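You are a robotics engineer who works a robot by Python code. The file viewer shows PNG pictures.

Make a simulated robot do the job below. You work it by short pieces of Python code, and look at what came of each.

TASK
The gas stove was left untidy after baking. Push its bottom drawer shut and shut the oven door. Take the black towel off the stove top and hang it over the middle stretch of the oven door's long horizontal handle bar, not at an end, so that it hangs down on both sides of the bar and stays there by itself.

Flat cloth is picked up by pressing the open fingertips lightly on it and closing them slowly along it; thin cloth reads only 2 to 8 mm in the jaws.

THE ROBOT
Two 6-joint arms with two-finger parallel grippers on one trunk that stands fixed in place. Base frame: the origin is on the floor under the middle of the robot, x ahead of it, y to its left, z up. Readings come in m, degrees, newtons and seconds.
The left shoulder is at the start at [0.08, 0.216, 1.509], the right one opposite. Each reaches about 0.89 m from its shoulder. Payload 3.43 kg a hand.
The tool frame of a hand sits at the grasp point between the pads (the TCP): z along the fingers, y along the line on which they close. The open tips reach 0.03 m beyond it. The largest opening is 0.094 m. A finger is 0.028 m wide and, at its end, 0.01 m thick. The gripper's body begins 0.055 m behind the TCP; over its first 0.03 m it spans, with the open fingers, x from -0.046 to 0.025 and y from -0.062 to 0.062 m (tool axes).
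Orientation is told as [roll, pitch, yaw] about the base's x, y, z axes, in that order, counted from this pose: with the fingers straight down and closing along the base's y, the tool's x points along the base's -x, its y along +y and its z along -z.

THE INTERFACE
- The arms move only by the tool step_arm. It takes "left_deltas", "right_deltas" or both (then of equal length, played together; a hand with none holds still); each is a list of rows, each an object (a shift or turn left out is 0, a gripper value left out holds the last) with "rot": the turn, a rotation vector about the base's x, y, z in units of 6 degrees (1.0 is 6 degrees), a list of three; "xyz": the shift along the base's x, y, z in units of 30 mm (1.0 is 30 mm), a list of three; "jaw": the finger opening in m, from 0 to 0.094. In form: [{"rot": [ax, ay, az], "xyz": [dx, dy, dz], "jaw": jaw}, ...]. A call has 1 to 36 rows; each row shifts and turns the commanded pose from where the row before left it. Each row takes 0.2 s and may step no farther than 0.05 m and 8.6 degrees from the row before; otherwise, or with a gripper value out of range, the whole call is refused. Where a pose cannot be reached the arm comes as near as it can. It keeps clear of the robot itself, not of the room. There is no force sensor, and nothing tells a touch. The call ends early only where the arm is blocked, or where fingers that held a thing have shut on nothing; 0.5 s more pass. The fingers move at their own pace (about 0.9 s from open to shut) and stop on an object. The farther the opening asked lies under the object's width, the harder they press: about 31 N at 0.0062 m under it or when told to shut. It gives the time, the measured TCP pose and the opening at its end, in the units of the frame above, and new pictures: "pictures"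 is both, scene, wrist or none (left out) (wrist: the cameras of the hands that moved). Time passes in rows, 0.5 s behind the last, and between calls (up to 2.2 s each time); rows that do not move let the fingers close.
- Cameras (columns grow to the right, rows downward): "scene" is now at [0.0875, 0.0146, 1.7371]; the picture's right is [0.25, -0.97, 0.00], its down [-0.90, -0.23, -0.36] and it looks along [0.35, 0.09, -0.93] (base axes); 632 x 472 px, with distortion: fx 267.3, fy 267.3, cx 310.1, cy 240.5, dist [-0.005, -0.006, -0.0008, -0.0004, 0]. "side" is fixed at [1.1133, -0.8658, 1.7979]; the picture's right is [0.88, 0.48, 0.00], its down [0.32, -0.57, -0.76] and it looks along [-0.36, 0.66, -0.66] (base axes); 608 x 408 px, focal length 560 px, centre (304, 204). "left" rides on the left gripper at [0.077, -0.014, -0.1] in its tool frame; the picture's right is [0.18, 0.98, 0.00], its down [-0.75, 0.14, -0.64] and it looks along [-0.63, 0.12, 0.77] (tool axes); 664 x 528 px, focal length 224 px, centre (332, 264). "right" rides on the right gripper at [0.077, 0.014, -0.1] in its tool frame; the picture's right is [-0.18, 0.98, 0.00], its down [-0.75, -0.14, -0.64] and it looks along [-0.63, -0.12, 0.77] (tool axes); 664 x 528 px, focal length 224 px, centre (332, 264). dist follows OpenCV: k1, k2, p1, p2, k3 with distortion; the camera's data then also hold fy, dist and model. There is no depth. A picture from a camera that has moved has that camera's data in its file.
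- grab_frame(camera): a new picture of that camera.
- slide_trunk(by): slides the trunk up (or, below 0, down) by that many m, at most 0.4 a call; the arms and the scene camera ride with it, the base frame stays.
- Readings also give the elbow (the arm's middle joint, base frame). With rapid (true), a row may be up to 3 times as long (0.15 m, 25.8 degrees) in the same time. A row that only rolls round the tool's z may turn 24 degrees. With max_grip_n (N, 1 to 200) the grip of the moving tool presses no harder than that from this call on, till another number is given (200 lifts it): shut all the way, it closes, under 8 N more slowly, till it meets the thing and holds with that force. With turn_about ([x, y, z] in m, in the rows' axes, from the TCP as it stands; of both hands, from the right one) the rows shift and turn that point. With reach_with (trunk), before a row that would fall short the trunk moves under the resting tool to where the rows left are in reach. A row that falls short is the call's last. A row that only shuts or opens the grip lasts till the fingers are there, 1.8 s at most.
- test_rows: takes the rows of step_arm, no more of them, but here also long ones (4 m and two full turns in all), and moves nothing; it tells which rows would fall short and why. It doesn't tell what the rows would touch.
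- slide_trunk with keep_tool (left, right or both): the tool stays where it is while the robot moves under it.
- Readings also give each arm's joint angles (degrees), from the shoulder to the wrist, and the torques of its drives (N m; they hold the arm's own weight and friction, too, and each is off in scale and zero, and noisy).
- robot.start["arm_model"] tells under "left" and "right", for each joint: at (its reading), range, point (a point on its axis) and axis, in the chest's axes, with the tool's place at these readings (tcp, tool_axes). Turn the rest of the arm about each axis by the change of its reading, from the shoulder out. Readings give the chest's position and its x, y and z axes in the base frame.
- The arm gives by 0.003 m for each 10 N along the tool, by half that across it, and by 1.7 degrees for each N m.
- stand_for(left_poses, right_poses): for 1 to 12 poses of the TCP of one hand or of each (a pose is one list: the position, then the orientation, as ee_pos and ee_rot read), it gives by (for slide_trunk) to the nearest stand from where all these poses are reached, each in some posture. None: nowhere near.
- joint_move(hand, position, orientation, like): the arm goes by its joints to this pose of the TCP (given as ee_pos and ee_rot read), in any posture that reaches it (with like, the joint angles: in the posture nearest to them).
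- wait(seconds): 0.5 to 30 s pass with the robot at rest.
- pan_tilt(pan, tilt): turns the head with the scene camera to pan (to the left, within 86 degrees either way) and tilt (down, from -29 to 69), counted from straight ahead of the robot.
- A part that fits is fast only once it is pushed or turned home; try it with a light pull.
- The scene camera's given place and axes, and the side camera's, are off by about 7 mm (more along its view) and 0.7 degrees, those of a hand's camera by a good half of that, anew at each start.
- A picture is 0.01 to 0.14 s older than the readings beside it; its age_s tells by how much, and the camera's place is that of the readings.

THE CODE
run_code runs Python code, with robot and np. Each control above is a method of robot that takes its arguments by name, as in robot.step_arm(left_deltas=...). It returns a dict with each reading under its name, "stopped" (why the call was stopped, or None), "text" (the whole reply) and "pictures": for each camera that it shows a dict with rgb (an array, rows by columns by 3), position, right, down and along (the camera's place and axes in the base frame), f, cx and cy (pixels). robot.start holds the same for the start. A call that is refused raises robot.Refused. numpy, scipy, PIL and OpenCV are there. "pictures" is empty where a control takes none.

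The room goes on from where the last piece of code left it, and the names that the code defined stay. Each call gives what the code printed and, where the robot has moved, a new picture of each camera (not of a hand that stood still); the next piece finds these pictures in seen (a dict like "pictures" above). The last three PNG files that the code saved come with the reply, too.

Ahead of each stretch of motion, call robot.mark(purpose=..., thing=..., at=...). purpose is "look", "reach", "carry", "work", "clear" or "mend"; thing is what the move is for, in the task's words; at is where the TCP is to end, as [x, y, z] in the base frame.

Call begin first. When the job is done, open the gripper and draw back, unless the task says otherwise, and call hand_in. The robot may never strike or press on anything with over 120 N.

Request:
begin()

```text
The code runs in /workdir/runs/start0.
time_s: 0.0
left_ee_pos: [0.5034, 0.3914, 1.0725]
left_ee_rot: [-0.1, 0.1, 0.1]
left_opening: 0.0939
left_joint angles: [22.5, 19.3, 0.0, 95.4, 0.0, -114.7, -22.5]
left_joint torques: [0.35, 18.85, -0.72, 6.43, -0.12, 0.03, -0.28]
left_elbow: [0.2239, 0.2767, 1.1789]
right_ee_pos: [0.5439, -0.0473, 1.0415]
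right_ee_rot: [0.0, 0.1, -0.1]
right_opening: 0.0939
right_joint angles: [-19.8, 23.6, 0.0, 83.0, 0.0, -106.6, 19.9]
right_joint torques: [0.52, 16.48, -2.56, 7.04, -0.33, -0.13, 0.03]
right_elbow: [0.2477, -0.1526, 1.1915]
trunk travel left (down, up): [-0.84, 0.0]
chest position: [0.0005, -0.0, 1.5093]
chest axes: [[1.0, 0.0, -0.0003], [0.0, 1.0, -0.0001], [0.0003, 0.0001, 1.0]]
head pan, tilt: [14.2, 68.8]
at 0 s; pictures: scene, right, left, side
```

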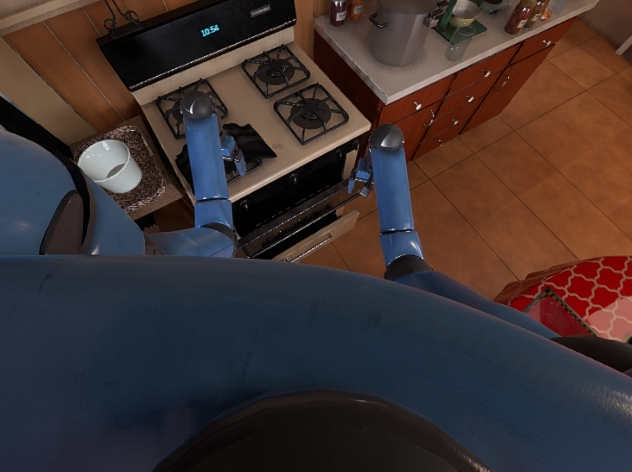

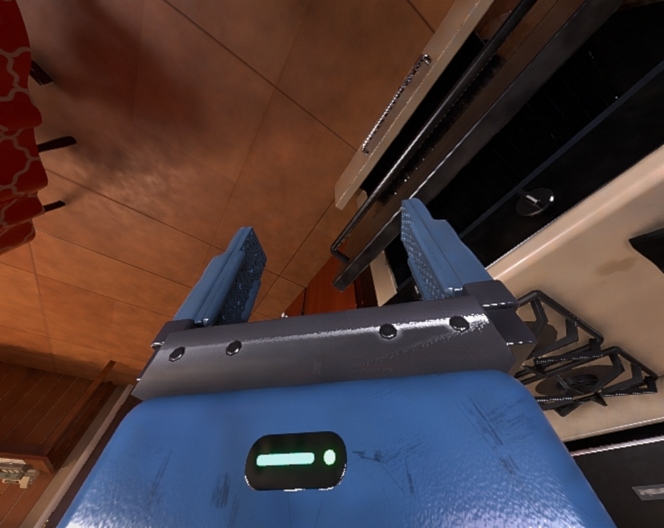

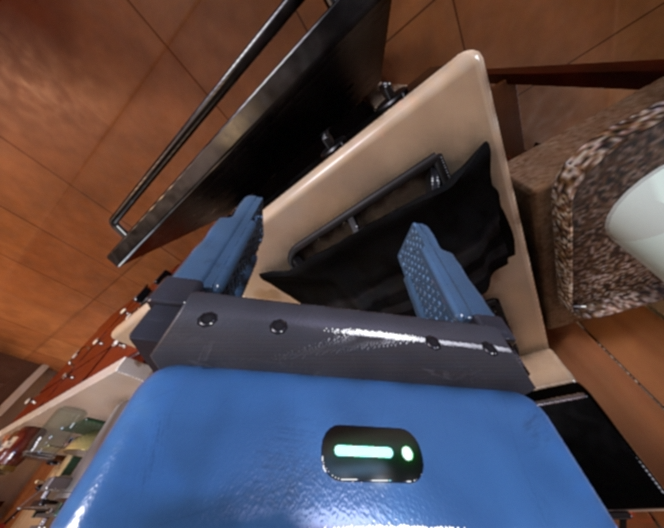

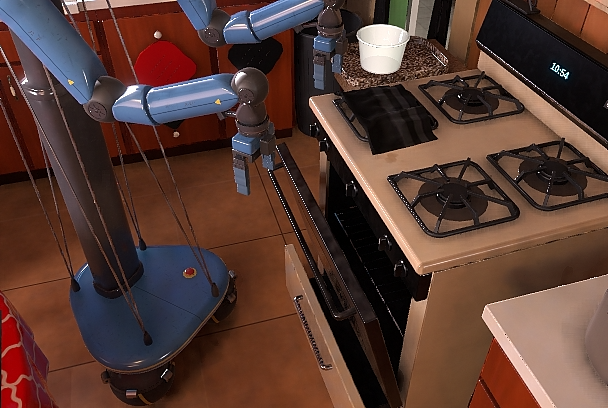

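```python
from PIL import Image
import json
S=robot.start
for k,v in S.items():
    if k!='pictures' and k!='text': print(k,v)
for k,p in S['pictures'].items():
    print(k,{a:b for a,b in p.items() if a!='rgb'})
    Image.fromarray(p['rgb']).save(f'start_{k}.png')
def up(p,name,box=None,s=3,gamma=1.0):
    im=p['rgb'] if isinstance(p,dict) else p
    im=(255*(im/255.)**gamma).astype(np.uint8)
    im=Image.fromarray(im)
    if box: im=im.crop(box)
    im=im.resize((im.width*s,im.height*s),Image.BICUBIC); im.save(name)
P0=S['pictures']
up(P0['scene'],'a.png',(100,0,420,280),4,0.6)
up(P0['side'],'b.png',(240,0,608,408),3,0.6)
```

```text
stopped None
time_s 0.0
left_ee_pos [0.5034, 0.3914, 1.0725]
left_ee_rot [-0.1, 0.1, 0.1]
left_opening 0.0939
left_joint angles [22.5, 19.3, 0.0, 95.4, 0.0, -114.7, -22.5]
left_joint torques [0.35, 18.85, -0.72, 6.43, -0.12, 0.03, -0.28]
left_elbow [0.2239, 0.2767, 1.1789]
right_ee_pos [0.5439, -0.0473, 1.0415]
right_ee_rot [0.0, 0.1, -0.1]
right_opening 0.0939
right_joint angles [-19.8, 23.6, 0.0, 83.0, 0.0, -106.6, 19.9]
right_joint torques [0.52, 16.48, -2.56, 7.04, -0.33, -0.13, 0.03]
right_elbow [0.2477, -0.1526, 1.1915]
trunk travel left (down, up) [-0.84, 0.0]
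chest position [0.0005, -0.0, 1.5093]
chest axes [[1.0, 0.0, -0.0003], [0.0, 1.0, -0.0001], [0.0003, 0.0001, 1.0]]
head pan, tilt [14.2, 68.8]
arm_model {'left': {'at': [22.5, 19.32, 0.0, 95.39, 0.0, -114.71, -22.5], 'range': [[-107.0, 107.0], [-66.0, 124.0], [0.0, 0.0], [2.0, 147.0], [-164.0, 164.0], [-115.0, 115.0], [-172.0, 172.0]], 'point': [[0.0796, 0.2155, 0.1021], [0.0796, 0.2155, 0.0002], [0.1129, 0.2293, -0.1023], [0.2228, 0.2748, -0.3295], [0.3224, 0.316, -0.3206], [0.5036, 0.3911, -0.2303], [0.5036, 0.3911, -0.3003]], 'axis': [[-0.0003, -0.0001, 1.0], [0.3827, -0.9239, 0.0], [0.0, 0.0, 0.0], [0.3827, -0.9239, 0.0], [-0.8392, -0.3476, -0.4183], [0.3827, -0.9239, 0.0], [-0.0003, -0.0001, 1.0]], 'slides': [False, False, False, False, False, False, False], 'tcp': [0.5036, 0.3911, -0.4353], 'tool_axes': [[-1.0, 0.0, -0.0003], [0.0, 1.0, 0.0001], [0.0003, 0.0001, -1.0]]}, 'right': {'at': [-19.85, 23.57, 0.0, 83.04, 0.0, -106.62, 19.85], 'range': [[-107.0, 107.0], [-66.0, 124.0], [0.0, 0.0], [2.0, 147.0], [-164.0, 164.0], [-115.0, 115.0], [-172.0, 172.0]], 'point': [[0.0796, -0.2158, 0.1021], [0.0796, -0.2157, 0.0002], [0.1205, -0.201, -0.0994], [0.2479, -0.155, -0.3171], [0.3495, -0.1183, -0.3235], [0.5441, -0.0481, -0.2617], [0.5441, -0.0481, -0.3317]], 'axis': [[0.0003, 0.0001, -1.0], [0.3395, -0.9406, 0.0], [0.0, 0.0, 0.0], [0.3395, -0.9406, 0.0], [0.9012, 0.3253, 0.2862], [0.3395, -0.9406, 0.0001], [0.0002, 0.0, -1.0]], 'slides': [False, False, False, False, False, False, False], 'tcp': [0.5441, -0.0481, -0.4667], 'tool_axes': [[-1.0, 0.0, -0.0002], [0.0, 1.0, 0.0], [0.0002, 0.0, -1.0]]}}
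scene {'position': array([0.0875, 0.0146, 1.7371]), 'right': array([ 0.2454, -0.9694,  0.    ]), 'down': array([-0.9036, -0.2287, -0.3621]), 'along': array([ 0.351 ,  0.0888, -0.9321]), 'f': 267.3, 'cx': 310.1, 'cy': 240.5, 'fy': 267.3, 'dist': array([-0.005 , -0.006 , -0.0008, -0.0004,  0.    ]), 'model': 'radial', 'age_s': 0.02}
right {'position': array([ 0.4687, -0.0337,  1.14  ]), 'right': array([ 1.836e-01,  9.830e-01, -1.000e-04]), 'down': array([ 0.7542, -0.1409,  0.6414]), 'along': array([ 0.6305, -0.1179, -0.7672]), 'f': 224.0, 'cx': 332.0, 'cy': 264.0, 'age_s': 0.049}
left {'position': array([0.4269, 0.375 , 1.1725]), 'right': array([-1.841e-01,  9.829e-01, -4.000e-04]), 'down': array([0.7538, 0.1415, 0.6417]), 'along': array([ 0.6308,  0.1179, -0.767 ]), 'f': 224.0, 'cx': 332.0, 'cy': 264.0, 'age_s': 0.023}
side {'position': array([ 1.1133, -0.8658,  1.7979]), 'right': array([0.877 , 0.4805, 0.    ]), 'down': array([ 0.315 , -0.5748, -0.7552]), 'along': array([-0.3629,  0.6623, -0.6555]), 'f': 560.5, 'cx': 304.0, 'cy': 204.0, 'age_s': 0.03}
at 0 s; pictures: start_side.png, a.png, b.png
```

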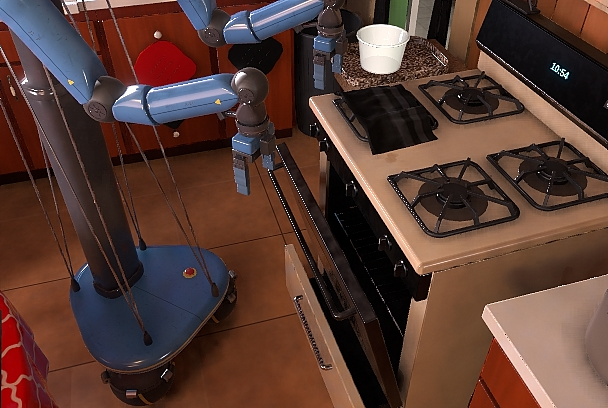

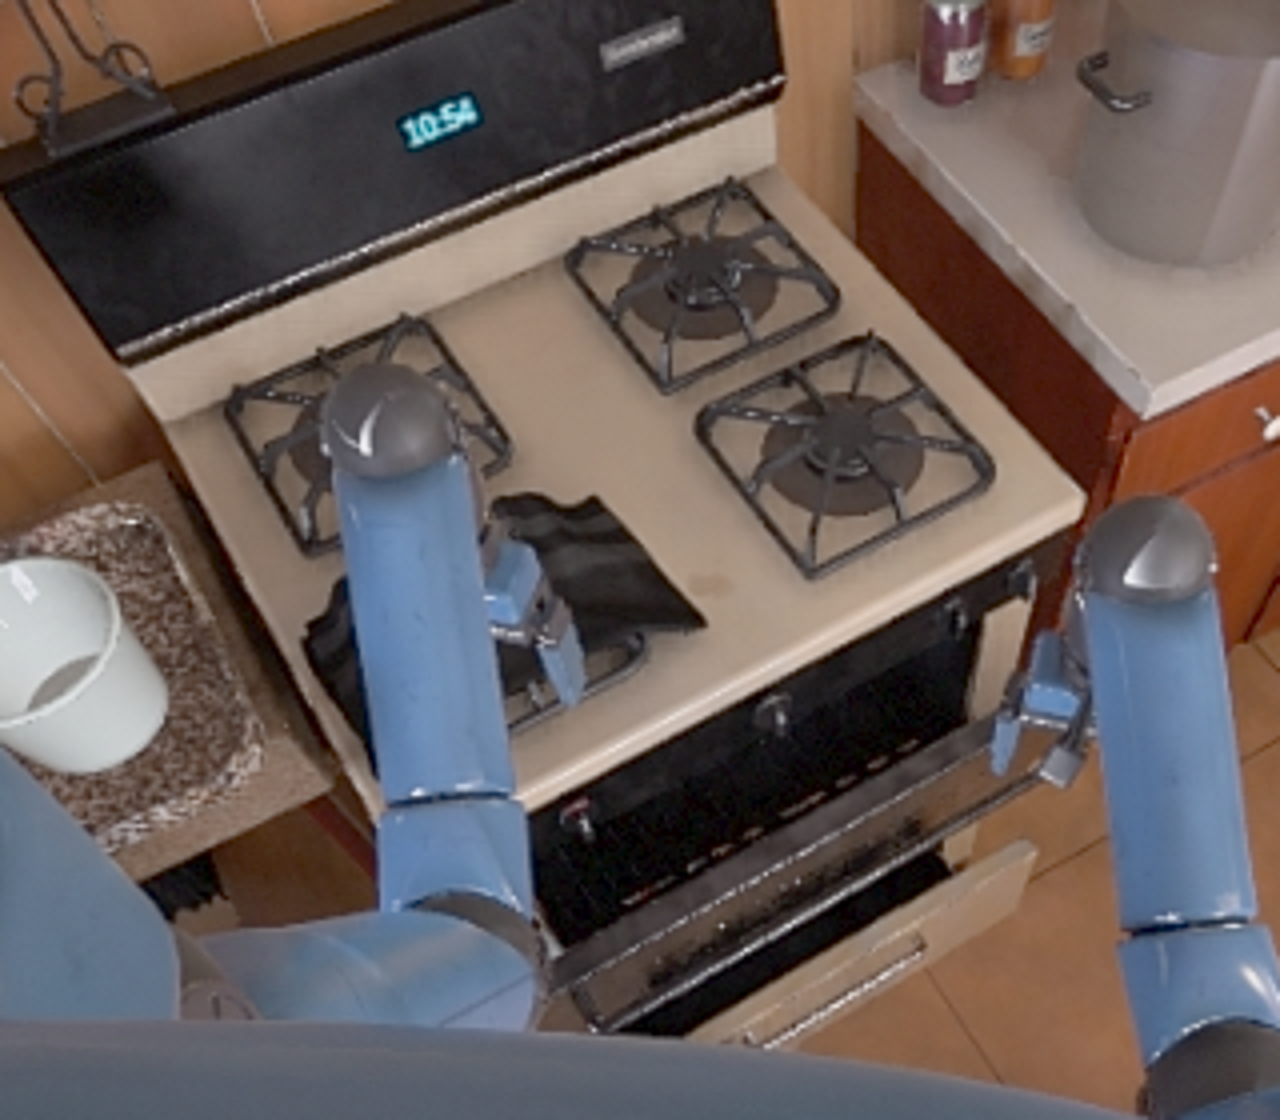

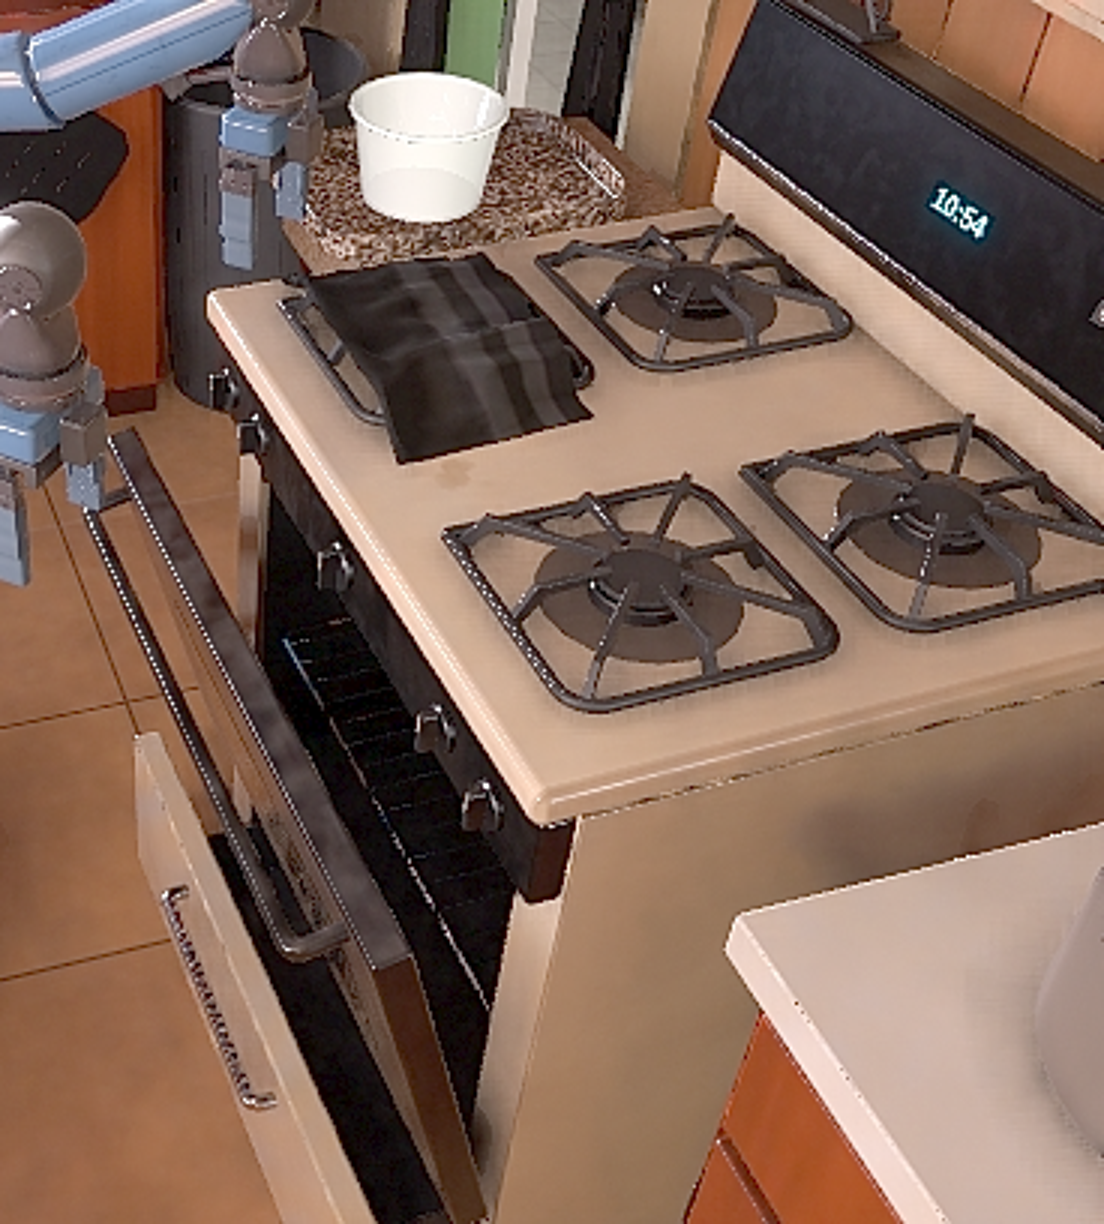

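```python
up(P0['right'],'a.png',(300,0,664,340),3,0.55)
up(P0['left'],'b.png',(80,0,560,340),3,0.55)
```

```text
at 0 s; pictures: a.png, b.png
```

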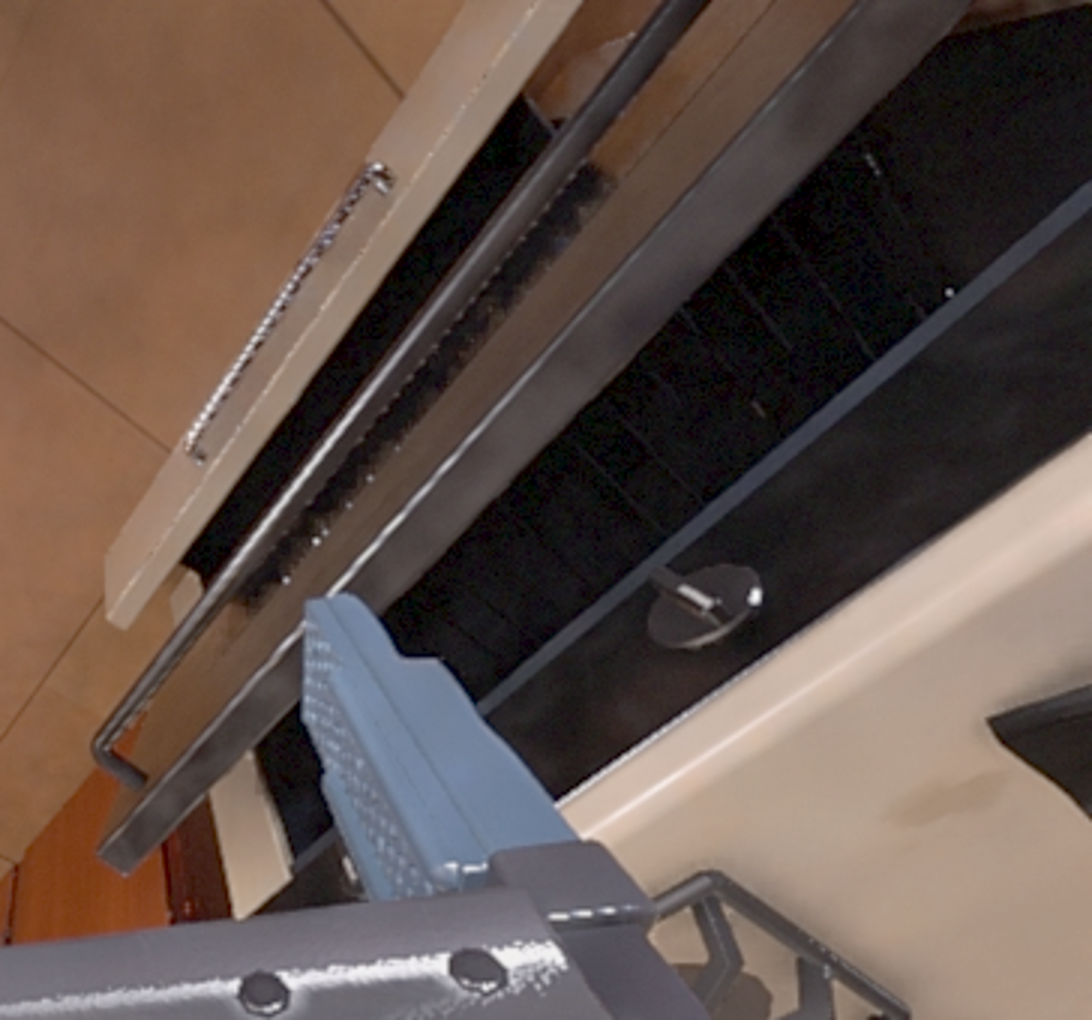

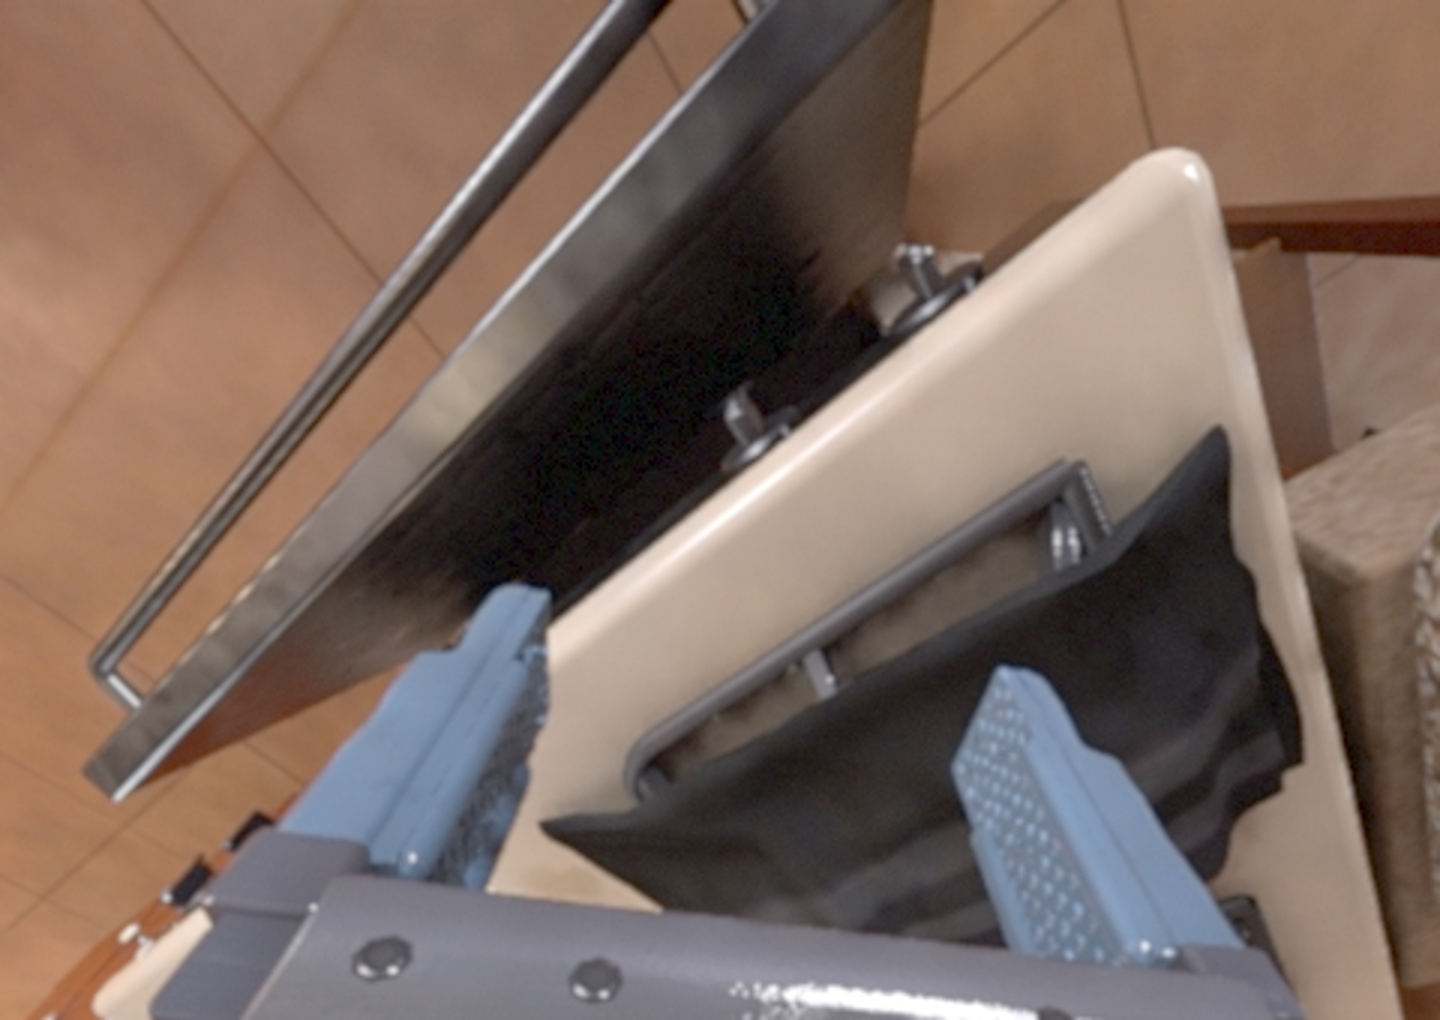

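```python
import cv2
np.set_printoptions(precision=4,suppress=True)
def ray(p,u,v):
    if 'dist' in p and p['dist'] is not None:
        K=np.array([[p['f'],0,p['cx']],[0,p.get('fy',p['f']),p['cy']],[0,0,1]])
        x,y=cv2.undistortPoints(np.array([[[u,v]]],float),K,np.array(p['dist'],float))[0,0]
    else: x,y=(u-p['cx'])/p['f'],(v-p['cy'])/p['f']
    d=np.array(p['along'])+x*np.array(p['right'])+y*np.array(p['down'])
    return np.array(p['position']),d/np.linalg.norm(d)
def proj(p,X):
    d=np.array(X)-p['position']; c=np.array([d@p['right'],d@p['down'],d@p['along']])
    if 'dist' in p:
        K=np.array([[p['f'],0,p['cx']],[0,p.get('fy',p['f']),p['cy']],[0,0,1]])
        return cv2.projectPoints(c[None],np.zeros(3),np.zeros(3),K,np.array(p['dist'],float))[0].ravel()
    return np.array([p['cx']+p['f']*c[0]/c[2],p['cy']+p['f']*c[1]/c[2]])
def tri(rs):
    A=np.zeros((3,3));b=np.zeros(3)
    for o,d in rs:
        M=np.eye(3)-np.outer(d,d);A+=M;b+=M@o
    X=np.linalg.solve(A,b)
    return X,[round(float(np.linalg.norm(np.cross(X-o,d))),4) for o,d in rs]
def onz(r,z):
    o,d=r; return o+d*(z-o[2])/d[2]
sd=lambda u,v:ray(P0['side'],240+u/3,v/3)
sc=lambda u,v:ray(P0['scene'],100+u/4,v/4)
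rr=lambda u,v:ray(P0['right'],300+u/3,v/3)
ll=lambda u,v:ray(P0['left'],80+u/3,v/3)
pts={'topFR':[sd(540,800),sc(1084,497)],
'topFL':[sd(210,297),ll(1185,160)],
'towFR':[sd(399,463),sc(706,627),rr(988,719),ll(541,824)],
'towFL':[sd(290,279),ll(1220,427)],
'towBR':[sd(593,417),sc(596,496)],
'towBL':[sd(484,253),sc(303,635),ll(1302,765)],
'doorRo':[sd(374,970),rr(98,855),ll(83,770)],
'doorRi':[sd(412,955),rr(126,876),ll(116,801)],
'hR':[sd(290,950),rr(100,750),ll(98,668)],
'hL':[sd(90,510),sc(600,1028)],
'dhR':[sd(252,1102),sc(922,950),rr(190,448)],
'dhL':[sd(170,897),rr(372,172)],
'drR':[sc(1036,850),rr(108,618)],
'knobM':[sd(333,567),sc(775,715),rr(700,605)],
'stain':[sd(453,474),sc(710,585),rr(950,800)],
}
X={}
for k,r in pts.items():
    X[k],e=tri(r);print(k,X[k],e)
```

```text
topFR [ 0.9393 -0.0231  0.9086] [0.0039, 0.0039]
topFL [0.3867 0.5    0.8923] [0.0003, 0.0003]
towFR [0.6901 0.3019 0.9084] [0.0042, 0.007, 0.0019, 0.005]
towFL [0.4516 0.5504 0.9045] [0.0029, 0.0029]
towBR [0.8176 0.4489 0.9145] [0.0016, 0.0016]
towBL [0.6023 0.6953 0.8944] [0.016, 0.0151, 0.0159]
doorRo [ 0.8568 -0.1025  0.7455] [0.0025, 0.0034, 0.0037]
doorRi [ 0.8787 -0.0818  0.7534] [0.0026, 0.0037, 0.0042]
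hR [ 0.7804 -0.0876  0.7063] [0.0032, 0.0024, 0.0033]
hL [0.3418 0.3247 0.7153] [0.0039, 0.0039]
dhR [0.6907 0.0405 0.2523] [0.0024, 0.0046, 0.003]
dhL [0.476  0.2413 0.2438] [0.001, 0.001]
drR [ 0.789  -0.0791  0.4583] [0.0012, 0.0012]
knobM [0.6617 0.2268 0.8341] [0.0024, 0.0047, 0.0032]
stain [0.7367 0.308  0.9117] [0.0022, 0.0056, 0.004]
at 0 s; pictures: none, as the robot has not moved
```

```python
ang=np.radians(46.75)
N=np.array([np.cos(ang),np.sin(ang),0]); U=np.array([np.sin(ang),-np.cos(ang),0]); Z=np.array([0,0,1.])
O=np.array([0.663,0.2385,0])
def toS(p): d=np.array(p)-O; return np.array([d@U,d@N,d[2]])
def toB(s): return O+s[0]*U+s[1]*N+s[2]*Z
for k in X: print(k,toS(X[k]))
def onu(r,u):
    o,d=r; return toS(o+d*(u-(o-O)@U)/(d@U))
def onn(r,n):
    o,d=r; return toS(o+d*(n-(o-O)@N)/(d@N))
print('drawer right top outer', onu(sc(1036,850),0.37), onu(rr(108,618),0.37),onu(rr(128,628),0.37))
print('drawer right bottom', onu(sc(1015,915),0.37), onu(rr(106,555),0.37))
print('drawer left top',onu(sd(137,738),-0.37),onu(sd(158,732),-0.37),onu(sd(138,860),-0.37))
print('door left top',onu(sd(108,437),-0.37),onu(sd(134,428),-0.37))
print('door right bottom',onu(sd(484,1205),0.37),onu(sd(447,1222),0.37))
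print('panel',onu(sd(528,900),0.38),onu(sd(560,897),0.38))
for n in ['left_ee_pos','right_ee_pos']: print(n,toS(S[n]))
print('shoulders',toS([0.08,0.216,1.5]),toS([0.08,-0.216,1.5]),toS([0,0,0]))
# base outline
for uv in [(228,280),(200,325),(170,358),(130,372),(75,310),(190,245),(235,305),(170,385)]:
    print(uv,onz(ray(P0['side'],*uv),0.2), onz(ray(P0['side'],*uv),0.1))
up(P0['side'],'a.png',(0,0,360,408),3,0.7)
```

```text
topFR [ 0.3804 -0.0012  0.9086]
topFL [-0.3805  0.0012  0.8923]
towFR [-0.0237  0.0647  0.9084]
towFL [-0.3677  0.0823  0.9045]
towBR [-0.0315  0.2592  0.9145]
towBL [-0.3572  0.2911  0.8944]
doorRo [ 0.3748 -0.1156  0.7455]
doorRi [ 0.3765 -0.0855  0.7534]
hR [ 0.3089 -0.1571  0.7063]
hL [-0.293  -0.1573  0.7153]
dhR [ 0.1558 -0.1252  0.2523]
dhL [-0.1381 -0.1261  0.2438]
drR [ 0.3094 -0.145   0.4583]
knobM [ 0.0071 -0.0094  0.8341]
stain [0.006  0.1011 0.9117]
drawer right top outer [ 0.37   -0.0998  0.3215] [ 0.37   -0.1041  0.3047] [ 0.37   -0.0716  0.2983]
drawer right bottom [ 0.37   -0.1058  0.0942] [ 0.37   -0.1042  0.0786]
drawer left top [-0.37   -0.0957  0.2781] [-0.37   -0.0678  0.2802] [-0.37   -0.0995  0.0443]
door left top [-0.37   -0.118   0.7469] [-0.37   -0.0885  0.7524]
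door right bottom [0.37   0.0304 0.3161] [ 0.37   -0.0071  0.3055]
panel [0.38   0.003  0.7915] [0.38   0.0313 0.7844]
left_ee_pos [-0.221   0.002   1.0725]
right_ee_pos [ 0.1091 -0.2898  1.0415]
shoulders [-0.4092 -0.4159  1.5   ] [-0.1132 -0.7305  1.5   ] [-0.3195 -0.628   0.    ]
(228, 280) [0.1875 0.2289 0.2   ] [0.1296 0.2974 0.1   ]
(200, 325) [0.2199 0.0108 0.2   ] [0.164  0.0657 0.1   ]
(170, 358) [ 0.2134 -0.1446  0.2   ] [ 0.1571 -0.0995  0.1   ]
(130, 372) [ 0.1335 -0.2482  0.2   ] [ 0.0722 -0.2095  0.1   ]
(75, 310) [-0.211  -0.1507  0.2   ] [-0.2939 -0.1059  0.1   ]
(190, 245) [-0.0518  0.3089  0.2   ] [-0.1247  0.3825  0.1   ]
(235, 305) [0.2774 0.1426 0.2   ] [0.2251 0.2058 0.1   ]
(170, 385) [ 0.2768 -0.223   0.2   ] [ 0.2244 -0.1828  0.1   ]
at 0 s; pictures: a.png
```

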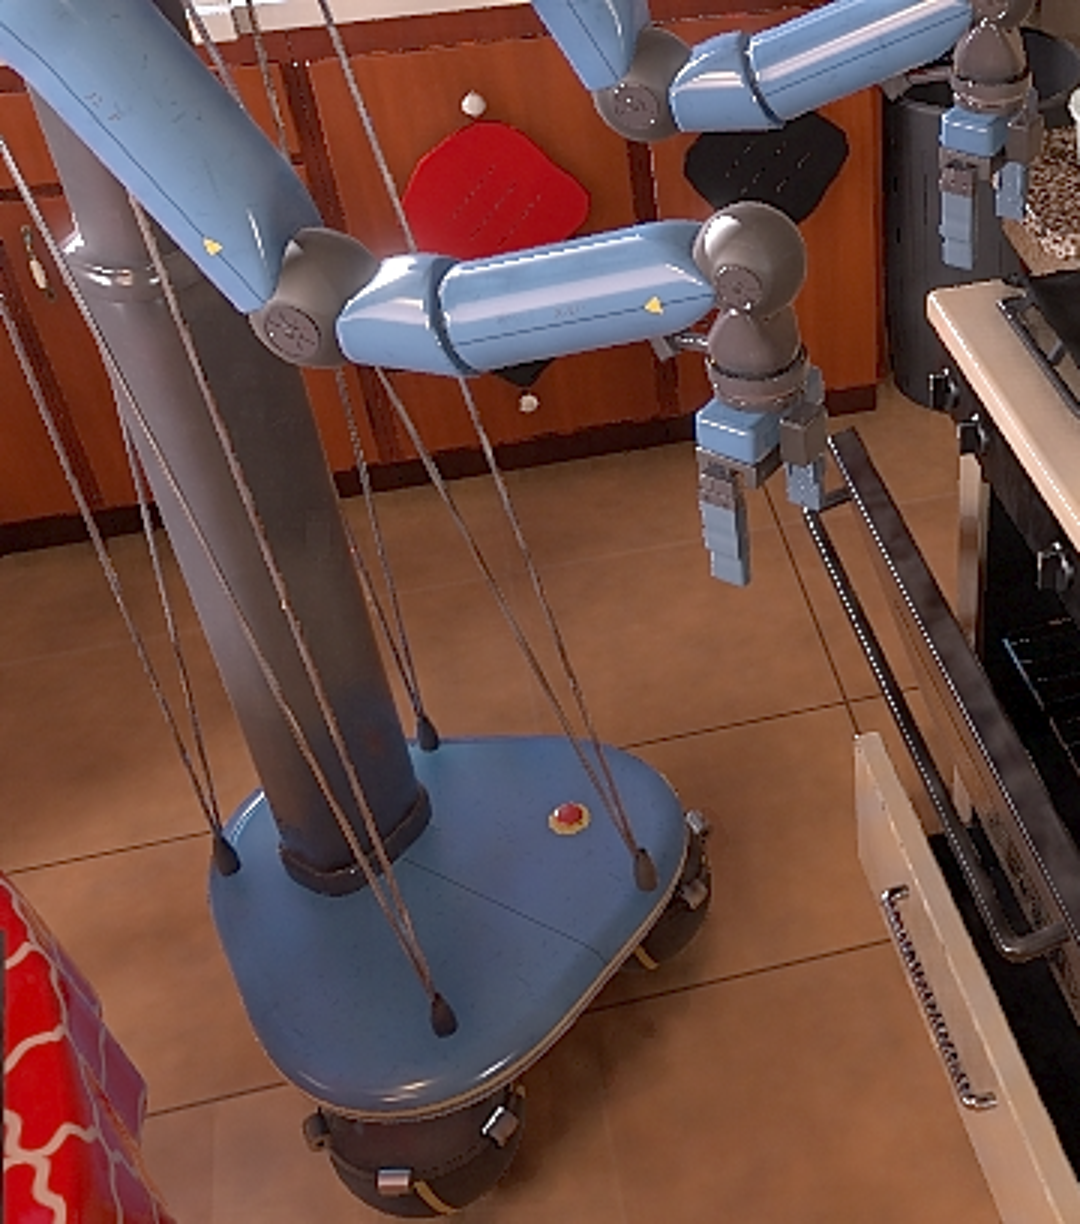

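```python
def grab(cam,n=1):
    ps=[robot.grab_frame(camera=cam)['pictures'][cam] for _ in range(n)]
    p=dict(ps[-1]); p['rgb']=np.mean([q['rgb'] for q in ps],0).round().astype(np.uint8); return p
r=robot.grab_frame(camera='side'); print(r['text'])
print(np.abs(r['pictures']['side']['rgb'].astype(int)-P0['side']['rgb']).mean())
up(P0['side'],'a.png',(300,70,460,180),8,0.55)
up(P0['side'],'b.png',(300,160,450,340),7,0.55)
up(P0['scene'],'c.png',(165,105,305,215),9,0.55)
```

```text
taken
0.8117246624527004
at 0 s; pictures: a.png, b.png, c.png
```

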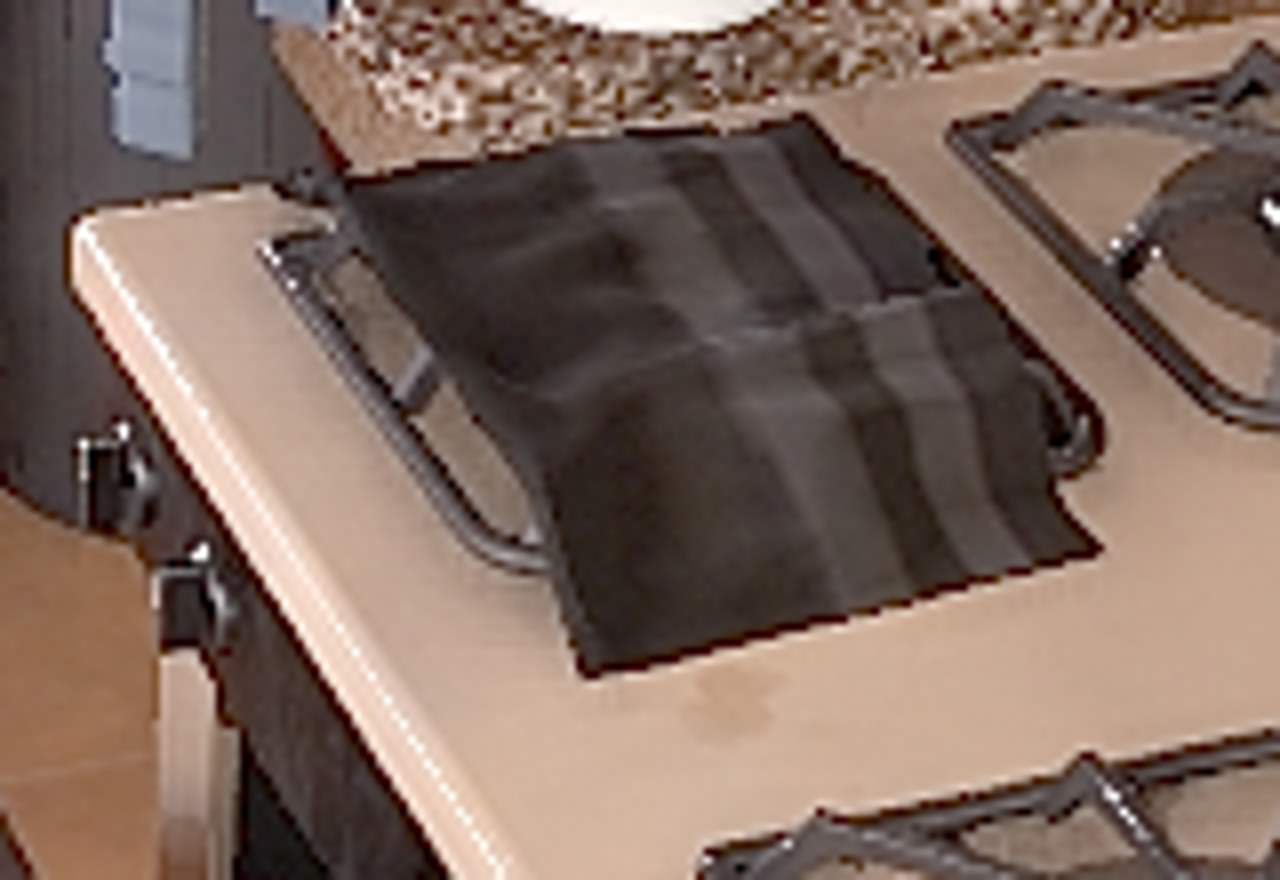

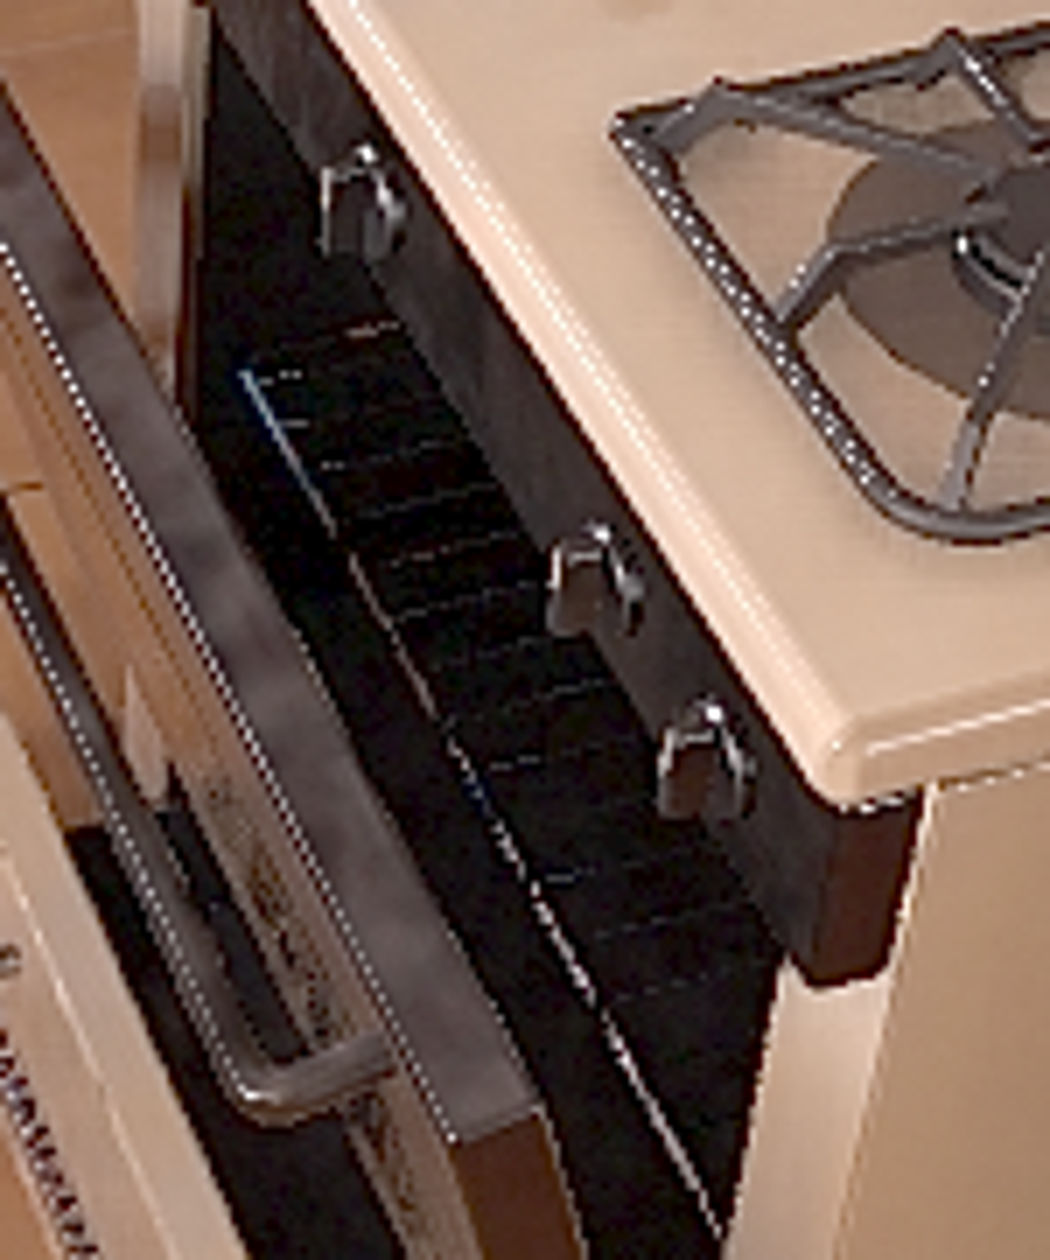

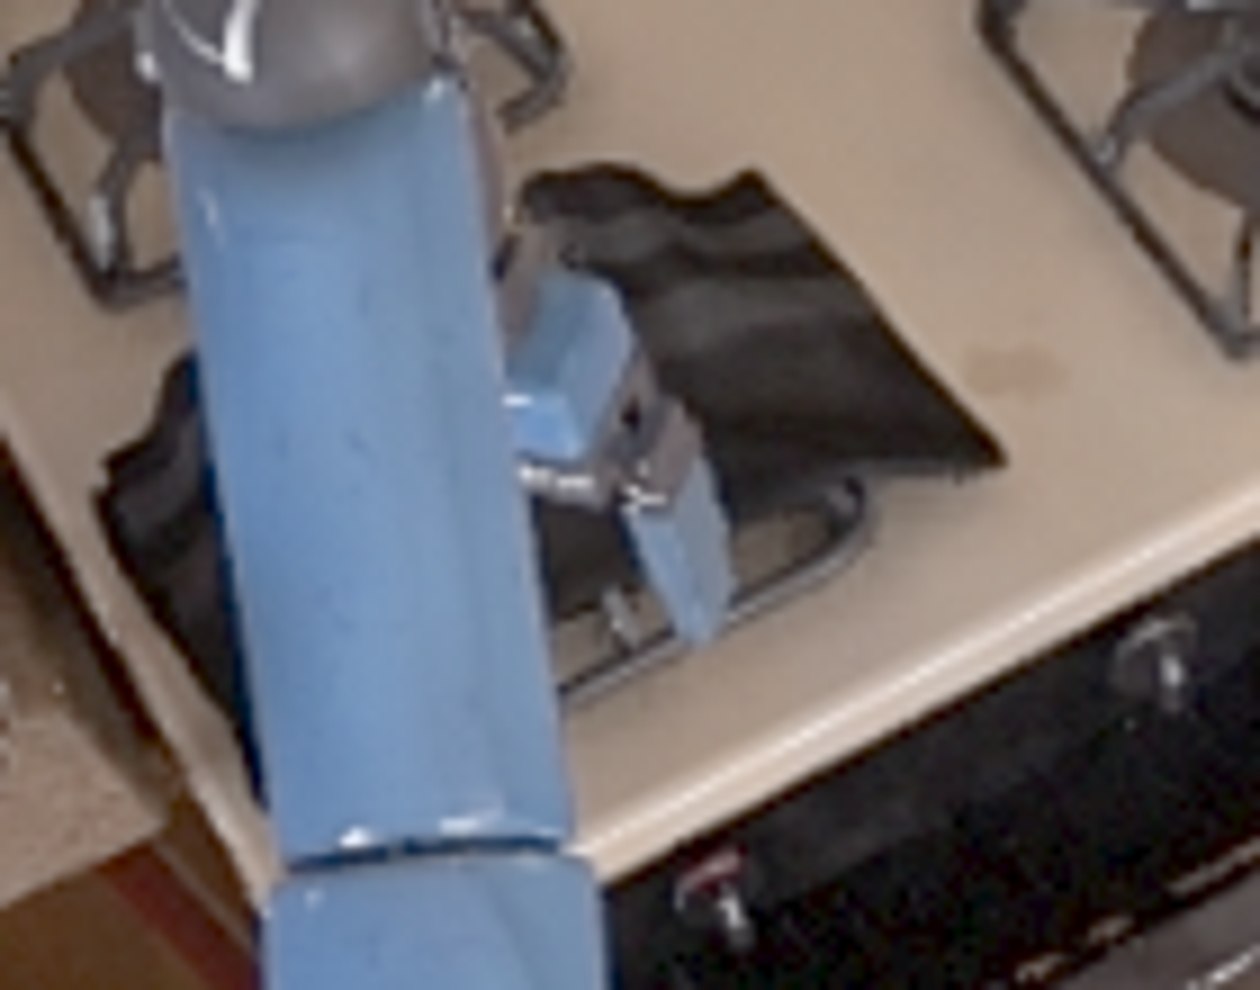

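```python
from scipy.spatial.transform import Rotation as Rot, Slerp
from scipy.optimize import least_squares
AM=S['arm_model']
R0=np.diag([-1.,1,-1])
def rpy2R(r): return Rot.from_euler('xyz',r,degrees=True).as_matrix()@R0
def R2rpy(R): return Rot.from_matrix(R@R0).as_euler('xyz',degrees=True)
def fk(h,q,cz=1.5093):
    m=AM[h];R=np.eye(3);t=np.zeros(3);pts=[]
    for i in range(7):
        p=np.array(m['point'][i]);a=np.array(m['axis'][i])
        pts.append(R@p+t)
        Ri=Rot.from_rotvec(a*np.radians(q[i]-m['at'][i])).as_matrix()
        t=t+R@(p-Ri@p);R=R@Ri
    c=np.array([0.0005,0,cz])
    return R@np.array(m['tcp'])+t+c,R@np.array(m['tool_axes']).T,np.array(pts)+c
def ik(h,p,R,q0,cz):
    idx=[0,1,3,4,5,6];rg=np.array(AM[h]['range'])[idx]
    def f(x):
        q=np.zeros(7);q[idx]=x
        pp,RR,_=fk(h,q,cz)
        return np.r_[(pp-p),0.2*Rot.from_matrix(RR@R.T).as_rotvec()]
    s=least_squares(f,np.clip(np.array(q0,float)[idx],rg[:,0]+.01,rg[:,1]-.01),bounds=(rg[:,0],rg[:,1]),xtol=1e-9,ftol=1e-9,gtol=1e-12)
    q=np.zeros(7);q[idx]=s.x
    return q,np.linalg.norm(s.fun)
def mkR(z,y):
    z=np.array(z,float);z/=np.linalg.norm(z);y=np.array(y,float);y-=z*(y@z);y/=np.linalg.norm(y)
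    return np.c_[np.cross(y,z),y,z]
def Rpitch(dn,yaw=0): # fingers toward the stove, dn degrees below horizontal; closing along the front; camera below/behind
    Rz=Rot.from_euler('z',yaw,degrees=True).as_matrix()
    return Rz@mkR(N*np.cos(np.radians(dn))-Z*np.sin(np.radians(dn)),-U)
np.set_printoptions(precision=3,suppress=True,linewidth=160)
for h,u in [('left',-0.05),('left',-0.1),('right',0.0)]:
  for cz in [1.0,0.95,0.9,0.85,0.8]:
    for dn,yaw in [(45,0),(45,-20)] if h=='left' else [(30,0)]:
      out=[]
      for n in [-0.19,-0.04]:
        q,e=ik(h,toB([u,n,0.26]),Rpitch(dn,yaw),S[h+'_joint angles'],cz)
        pp=fk(h,q,cz)[2]
        out.append((q.round(0),round(e,3),toS(pp[3]),toS(pp[5])))
      print(h,u,cz,dn,yaw);[print('   ',*o) for o in out]
```

```text
left -0.05 1.0 45 0
    [-30.  26.   0.  12. -65. -47. 127.] 0.013 [-0.223 -0.371  0.69 ] [-0.061 -0.332  0.417]
    [ -8.  30.   0.  12. -71. -32. 113.] 0.042 [-0.236 -0.295  0.703] [-0.084 -0.189  0.443]
left -0.05 1.0 45 -20
    [-27.  15.   0.  29. -72. -37. 111.] 0.0 [-0.286 -0.38   0.659] [-0.1   -0.326  0.405]
    [ -4.  28.   0.  12. -89. -19. 112.] 0.027 [-0.252 -0.29   0.696] [-0.115 -0.179  0.43 ]
left -0.05 0.95 45 0
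    [-31.  13.   0.  44. -53. -59. 107.] 0.0 [-0.293 -0.39   0.606] [-0.05  -0.335  0.405]
    [-10.  32.   0.  12. -69. -38. 111.] 0.007 [-0.221 -0.293  0.663] [-0.056 -0.186  0.411]
left -0.05 0.95 45 -20
    [-27.   4.   0.  57. -54. -45.  88.] 0.0 [-0.349 -0.399  0.591] [-0.1   -0.326  0.405]
    [ -5.  19.   0.  35. -59. -26.  81.] 0.0 [-0.286 -0.321  0.621] [-0.1   -0.176  0.405]
left -0.05 0.9 45 0
    [-31.   7.   0.  64. -48. -68.  95.] 0.0 [-0.33  -0.398  0.545] [-0.05  -0.335  0.405]
    [-10.  19.   0.  47. -51. -50.  86.] 0.0 [-0.28  -0.333  0.569] [-0.05  -0.185  0.405]
left -0.05 0.9 45 -20
    [-27.  -1.   0.  73. -46. -52.  77.] 0.0 [-0.379 -0.407  0.537] [-0.1   -0.326  0.405]
    [ -5.  11.   0.  58. -40. -36.  58.] 0.0 [-0.324 -0.35   0.552] [-0.1   -0.176  0.405]
left -0.05 0.85 45 0
    [-31.   4.   0.  77. -46. -75.  87.] 0.0 [-0.35  -0.403  0.491] [-0.05  -0.335  0.405]
    [-10.  14.   0.  64. -44. -58.  75.] 0.0 [-0.305 -0.349  0.508] [-0.05  -0.185  0.405]
left -0.05 0.85 45 -20
    [-27.  -4.   0.  86. -42. -59.  69.] 0.0 [-0.397 -0.412  0.486] [-0.1   -0.326  0.405]
    [ -5.   8.   0.  72. -32. -45.  48.] 0.0 [-0.342 -0.364  0.496] [-0.1   -0.176  0.405]
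left -0.05 0.8 45 0
    [-31.   2.   0.  88. -44. -81.  81.] 0.0 [-0.36  -0.405  0.439] [-0.05  -0.335  0.405]
    [-10.  12.   0.  76. -41. -66.  67.] 0.0 [-0.316 -0.356  0.453] [-0.05  -0.185  0.405]
left -0.05 0.8 45 -20
    [-27.  -5.   0.  96. -39. -66.  62.] 0.0 [-0.405 -0.415  0.436] [-0.1   -0.326  0.405]
    [ -5.   6.   0.  84. -28. -53.  42.] 0.0 [-0.35  -0.371  0.443] [-0.1   -0.176  0.405]
left -0.1 1.0 45 0
    [-29.  14.   0.  31. -62. -51. 119.] 0.0 [-0.29  -0.385  0.657] [-0.1   -0.335  0.405]
    [ -5.  27.   0.  12. -77. -32. 117.] 0.022 [-0.253 -0.294  0.694] [-0.116 -0.187  0.426]
left -0.1 1.0 45 -20
    [-24.   3.   0.  46. -66. -37. 102.] 0.0 [-0.354 -0.397  0.641] [-0.15  -0.326  0.405]
    [  -0.   25.    0.   12. -102.  -18.  122.] 0.008 [-0.273 -0.289  0.687] [-0.153 -0.177  0.413]
left -0.1 0.95 45 0
    [-29.   3.   0.  58. -52. -60. 102.] 0.0 [-0.352 -0.401  0.591] [-0.1   -0.335  0.405]
    [ -6.  18.   0.  37. -59. -41.  95.] 0.0 [-0.292 -0.329  0.616] [-0.1   -0.185  0.405]
left -0.1 0.95 45 -20
    [-24.  -4.   0.  66. -53. -44.  85.] 0.0 [-0.399 -0.412  0.586] [-0.15  -0.326  0.405]
    [ -0.  10.   0.  49. -49. -25.  66.] 0.0 [-0.336 -0.348  0.6  ] [-0.15  -0.176  0.405]
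left -0.1 0.9 45 0
    [-29.  -1.   0.  74. -48. -67.  93.] 0.0 [-0.382 -0.409  0.537] [-0.1   -0.335  0.405]
    [ -6.  10.   0.  59. -48. -50.  79.] 0.0 [-0.328 -0.356  0.55 ] [-0.1   -0.185  0.405]
left -0.1 0.9 45 -20
    [-24.  -9.   0.  81. -45. -50.  74.] 0.0 [-0.425 -0.422  0.536] [-0.15  -0.326  0.405]
    [ -0.   4.   0.  67. -35. -35.  50.] 0.0 [-0.362 -0.373  0.542] [-0.15  -0.176  0.405]
left -0.1 0.85 45 0
    [-29.  -4.   0.  86. -45. -74.  85.] 0.0 [-0.399 -0.413  0.486] [-0.1   -0.335  0.405]
    [ -6.   7.   0.  74. -42. -58.  69.] 0.0 [-0.346 -0.369  0.495] [-0.1   -0.185  0.405]
left -0.1 0.85 45 -20
    [-24. -11.   0.  93. -41. -57.  66.] 0.0 [-0.441 -0.427  0.488] [-0.15  -0.326  0.405]
    [ -0.   1.   0.  80. -28. -43.  41.] 0.0 [-0.376 -0.386  0.489] [-0.15  -0.176  0.405]
left -0.1 0.8 45 0
    [-29.  -6.   0.  97. -44. -80.  79.] 0.0 [-0.408 -0.416  0.436] [-0.1   -0.335  0.405]
    [ -6.   5.   0.  85. -39. -65.  62.] 0.0 [-0.354 -0.375  0.442] [-0.1   -0.185  0.405]
left -0.1 0.8 45 -20
    [-24. -13.   0. 103. -38. -64.  60.] 0.0 [-0.45  -0.43   0.438] [-0.15  -0.326  0.405]
    [ -0.  -0.   0.  91. -24. -52.  36.] 0.0 [-0.383 -0.392  0.438] [-0.15  -0.176  0.405]
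right 0.0 1.0 30 0
    [-31.  26.   0.  12. -38.  19.  27.] 0.053 [-0.06  -0.544  0.691] [-0.013 -0.381  0.42 ]
    [-36.  35.   0.  12. -54.   7.  47.] 0.136 [-0.068 -0.495  0.726] [-0.027 -0.288  0.486]
right 0.0 0.95 30 0
    [ -30.   27.    0.   12.  141.  -22. -152.] 0.014 [-0.055 -0.539  0.646] [-0.004 -0.371  0.378]
    [-36.  37.   0.  12. -57.   8.  50.] 0.1 [-0.065 -0.486  0.684] [-0.022 -0.272  0.451]
right 0.0 0.9 30 0
    [-29.  15.   0.  44.  90. -15. -99.] 0.0 [-0.075 -0.608  0.559] [ 0.    -0.368  0.363]
    [ -35.   39.    0.   12.  118.   -9. -125.] 0.065 [-0.062 -0.477  0.644] [-0.016 -0.255  0.418]
right 0.0 0.85 30 0
    [-29.   8.   0.  63.  50. -20. -57.] 0.0 [-0.086 -0.644  0.497] [ 0.    -0.368  0.363]
    [ -35.   42.    0.   12.  112.  -10. -118.] 0.032 [-0.058 -0.467  0.604] [-0.009 -0.236  0.389]
right 0.0 0.8 30 0
    [-29.   5.   0.  77.  34. -27. -40.] 0.0 [-0.092 -0.663  0.443] [ 0.    -0.368  0.363]
    [-34.  42.   0.  16.  92. -11. -99.] 0.0 [-0.055 -0.465  0.558] [ 0.    -0.218  0.363]
at 0 s; pictures: none, as the robot has not moved
```

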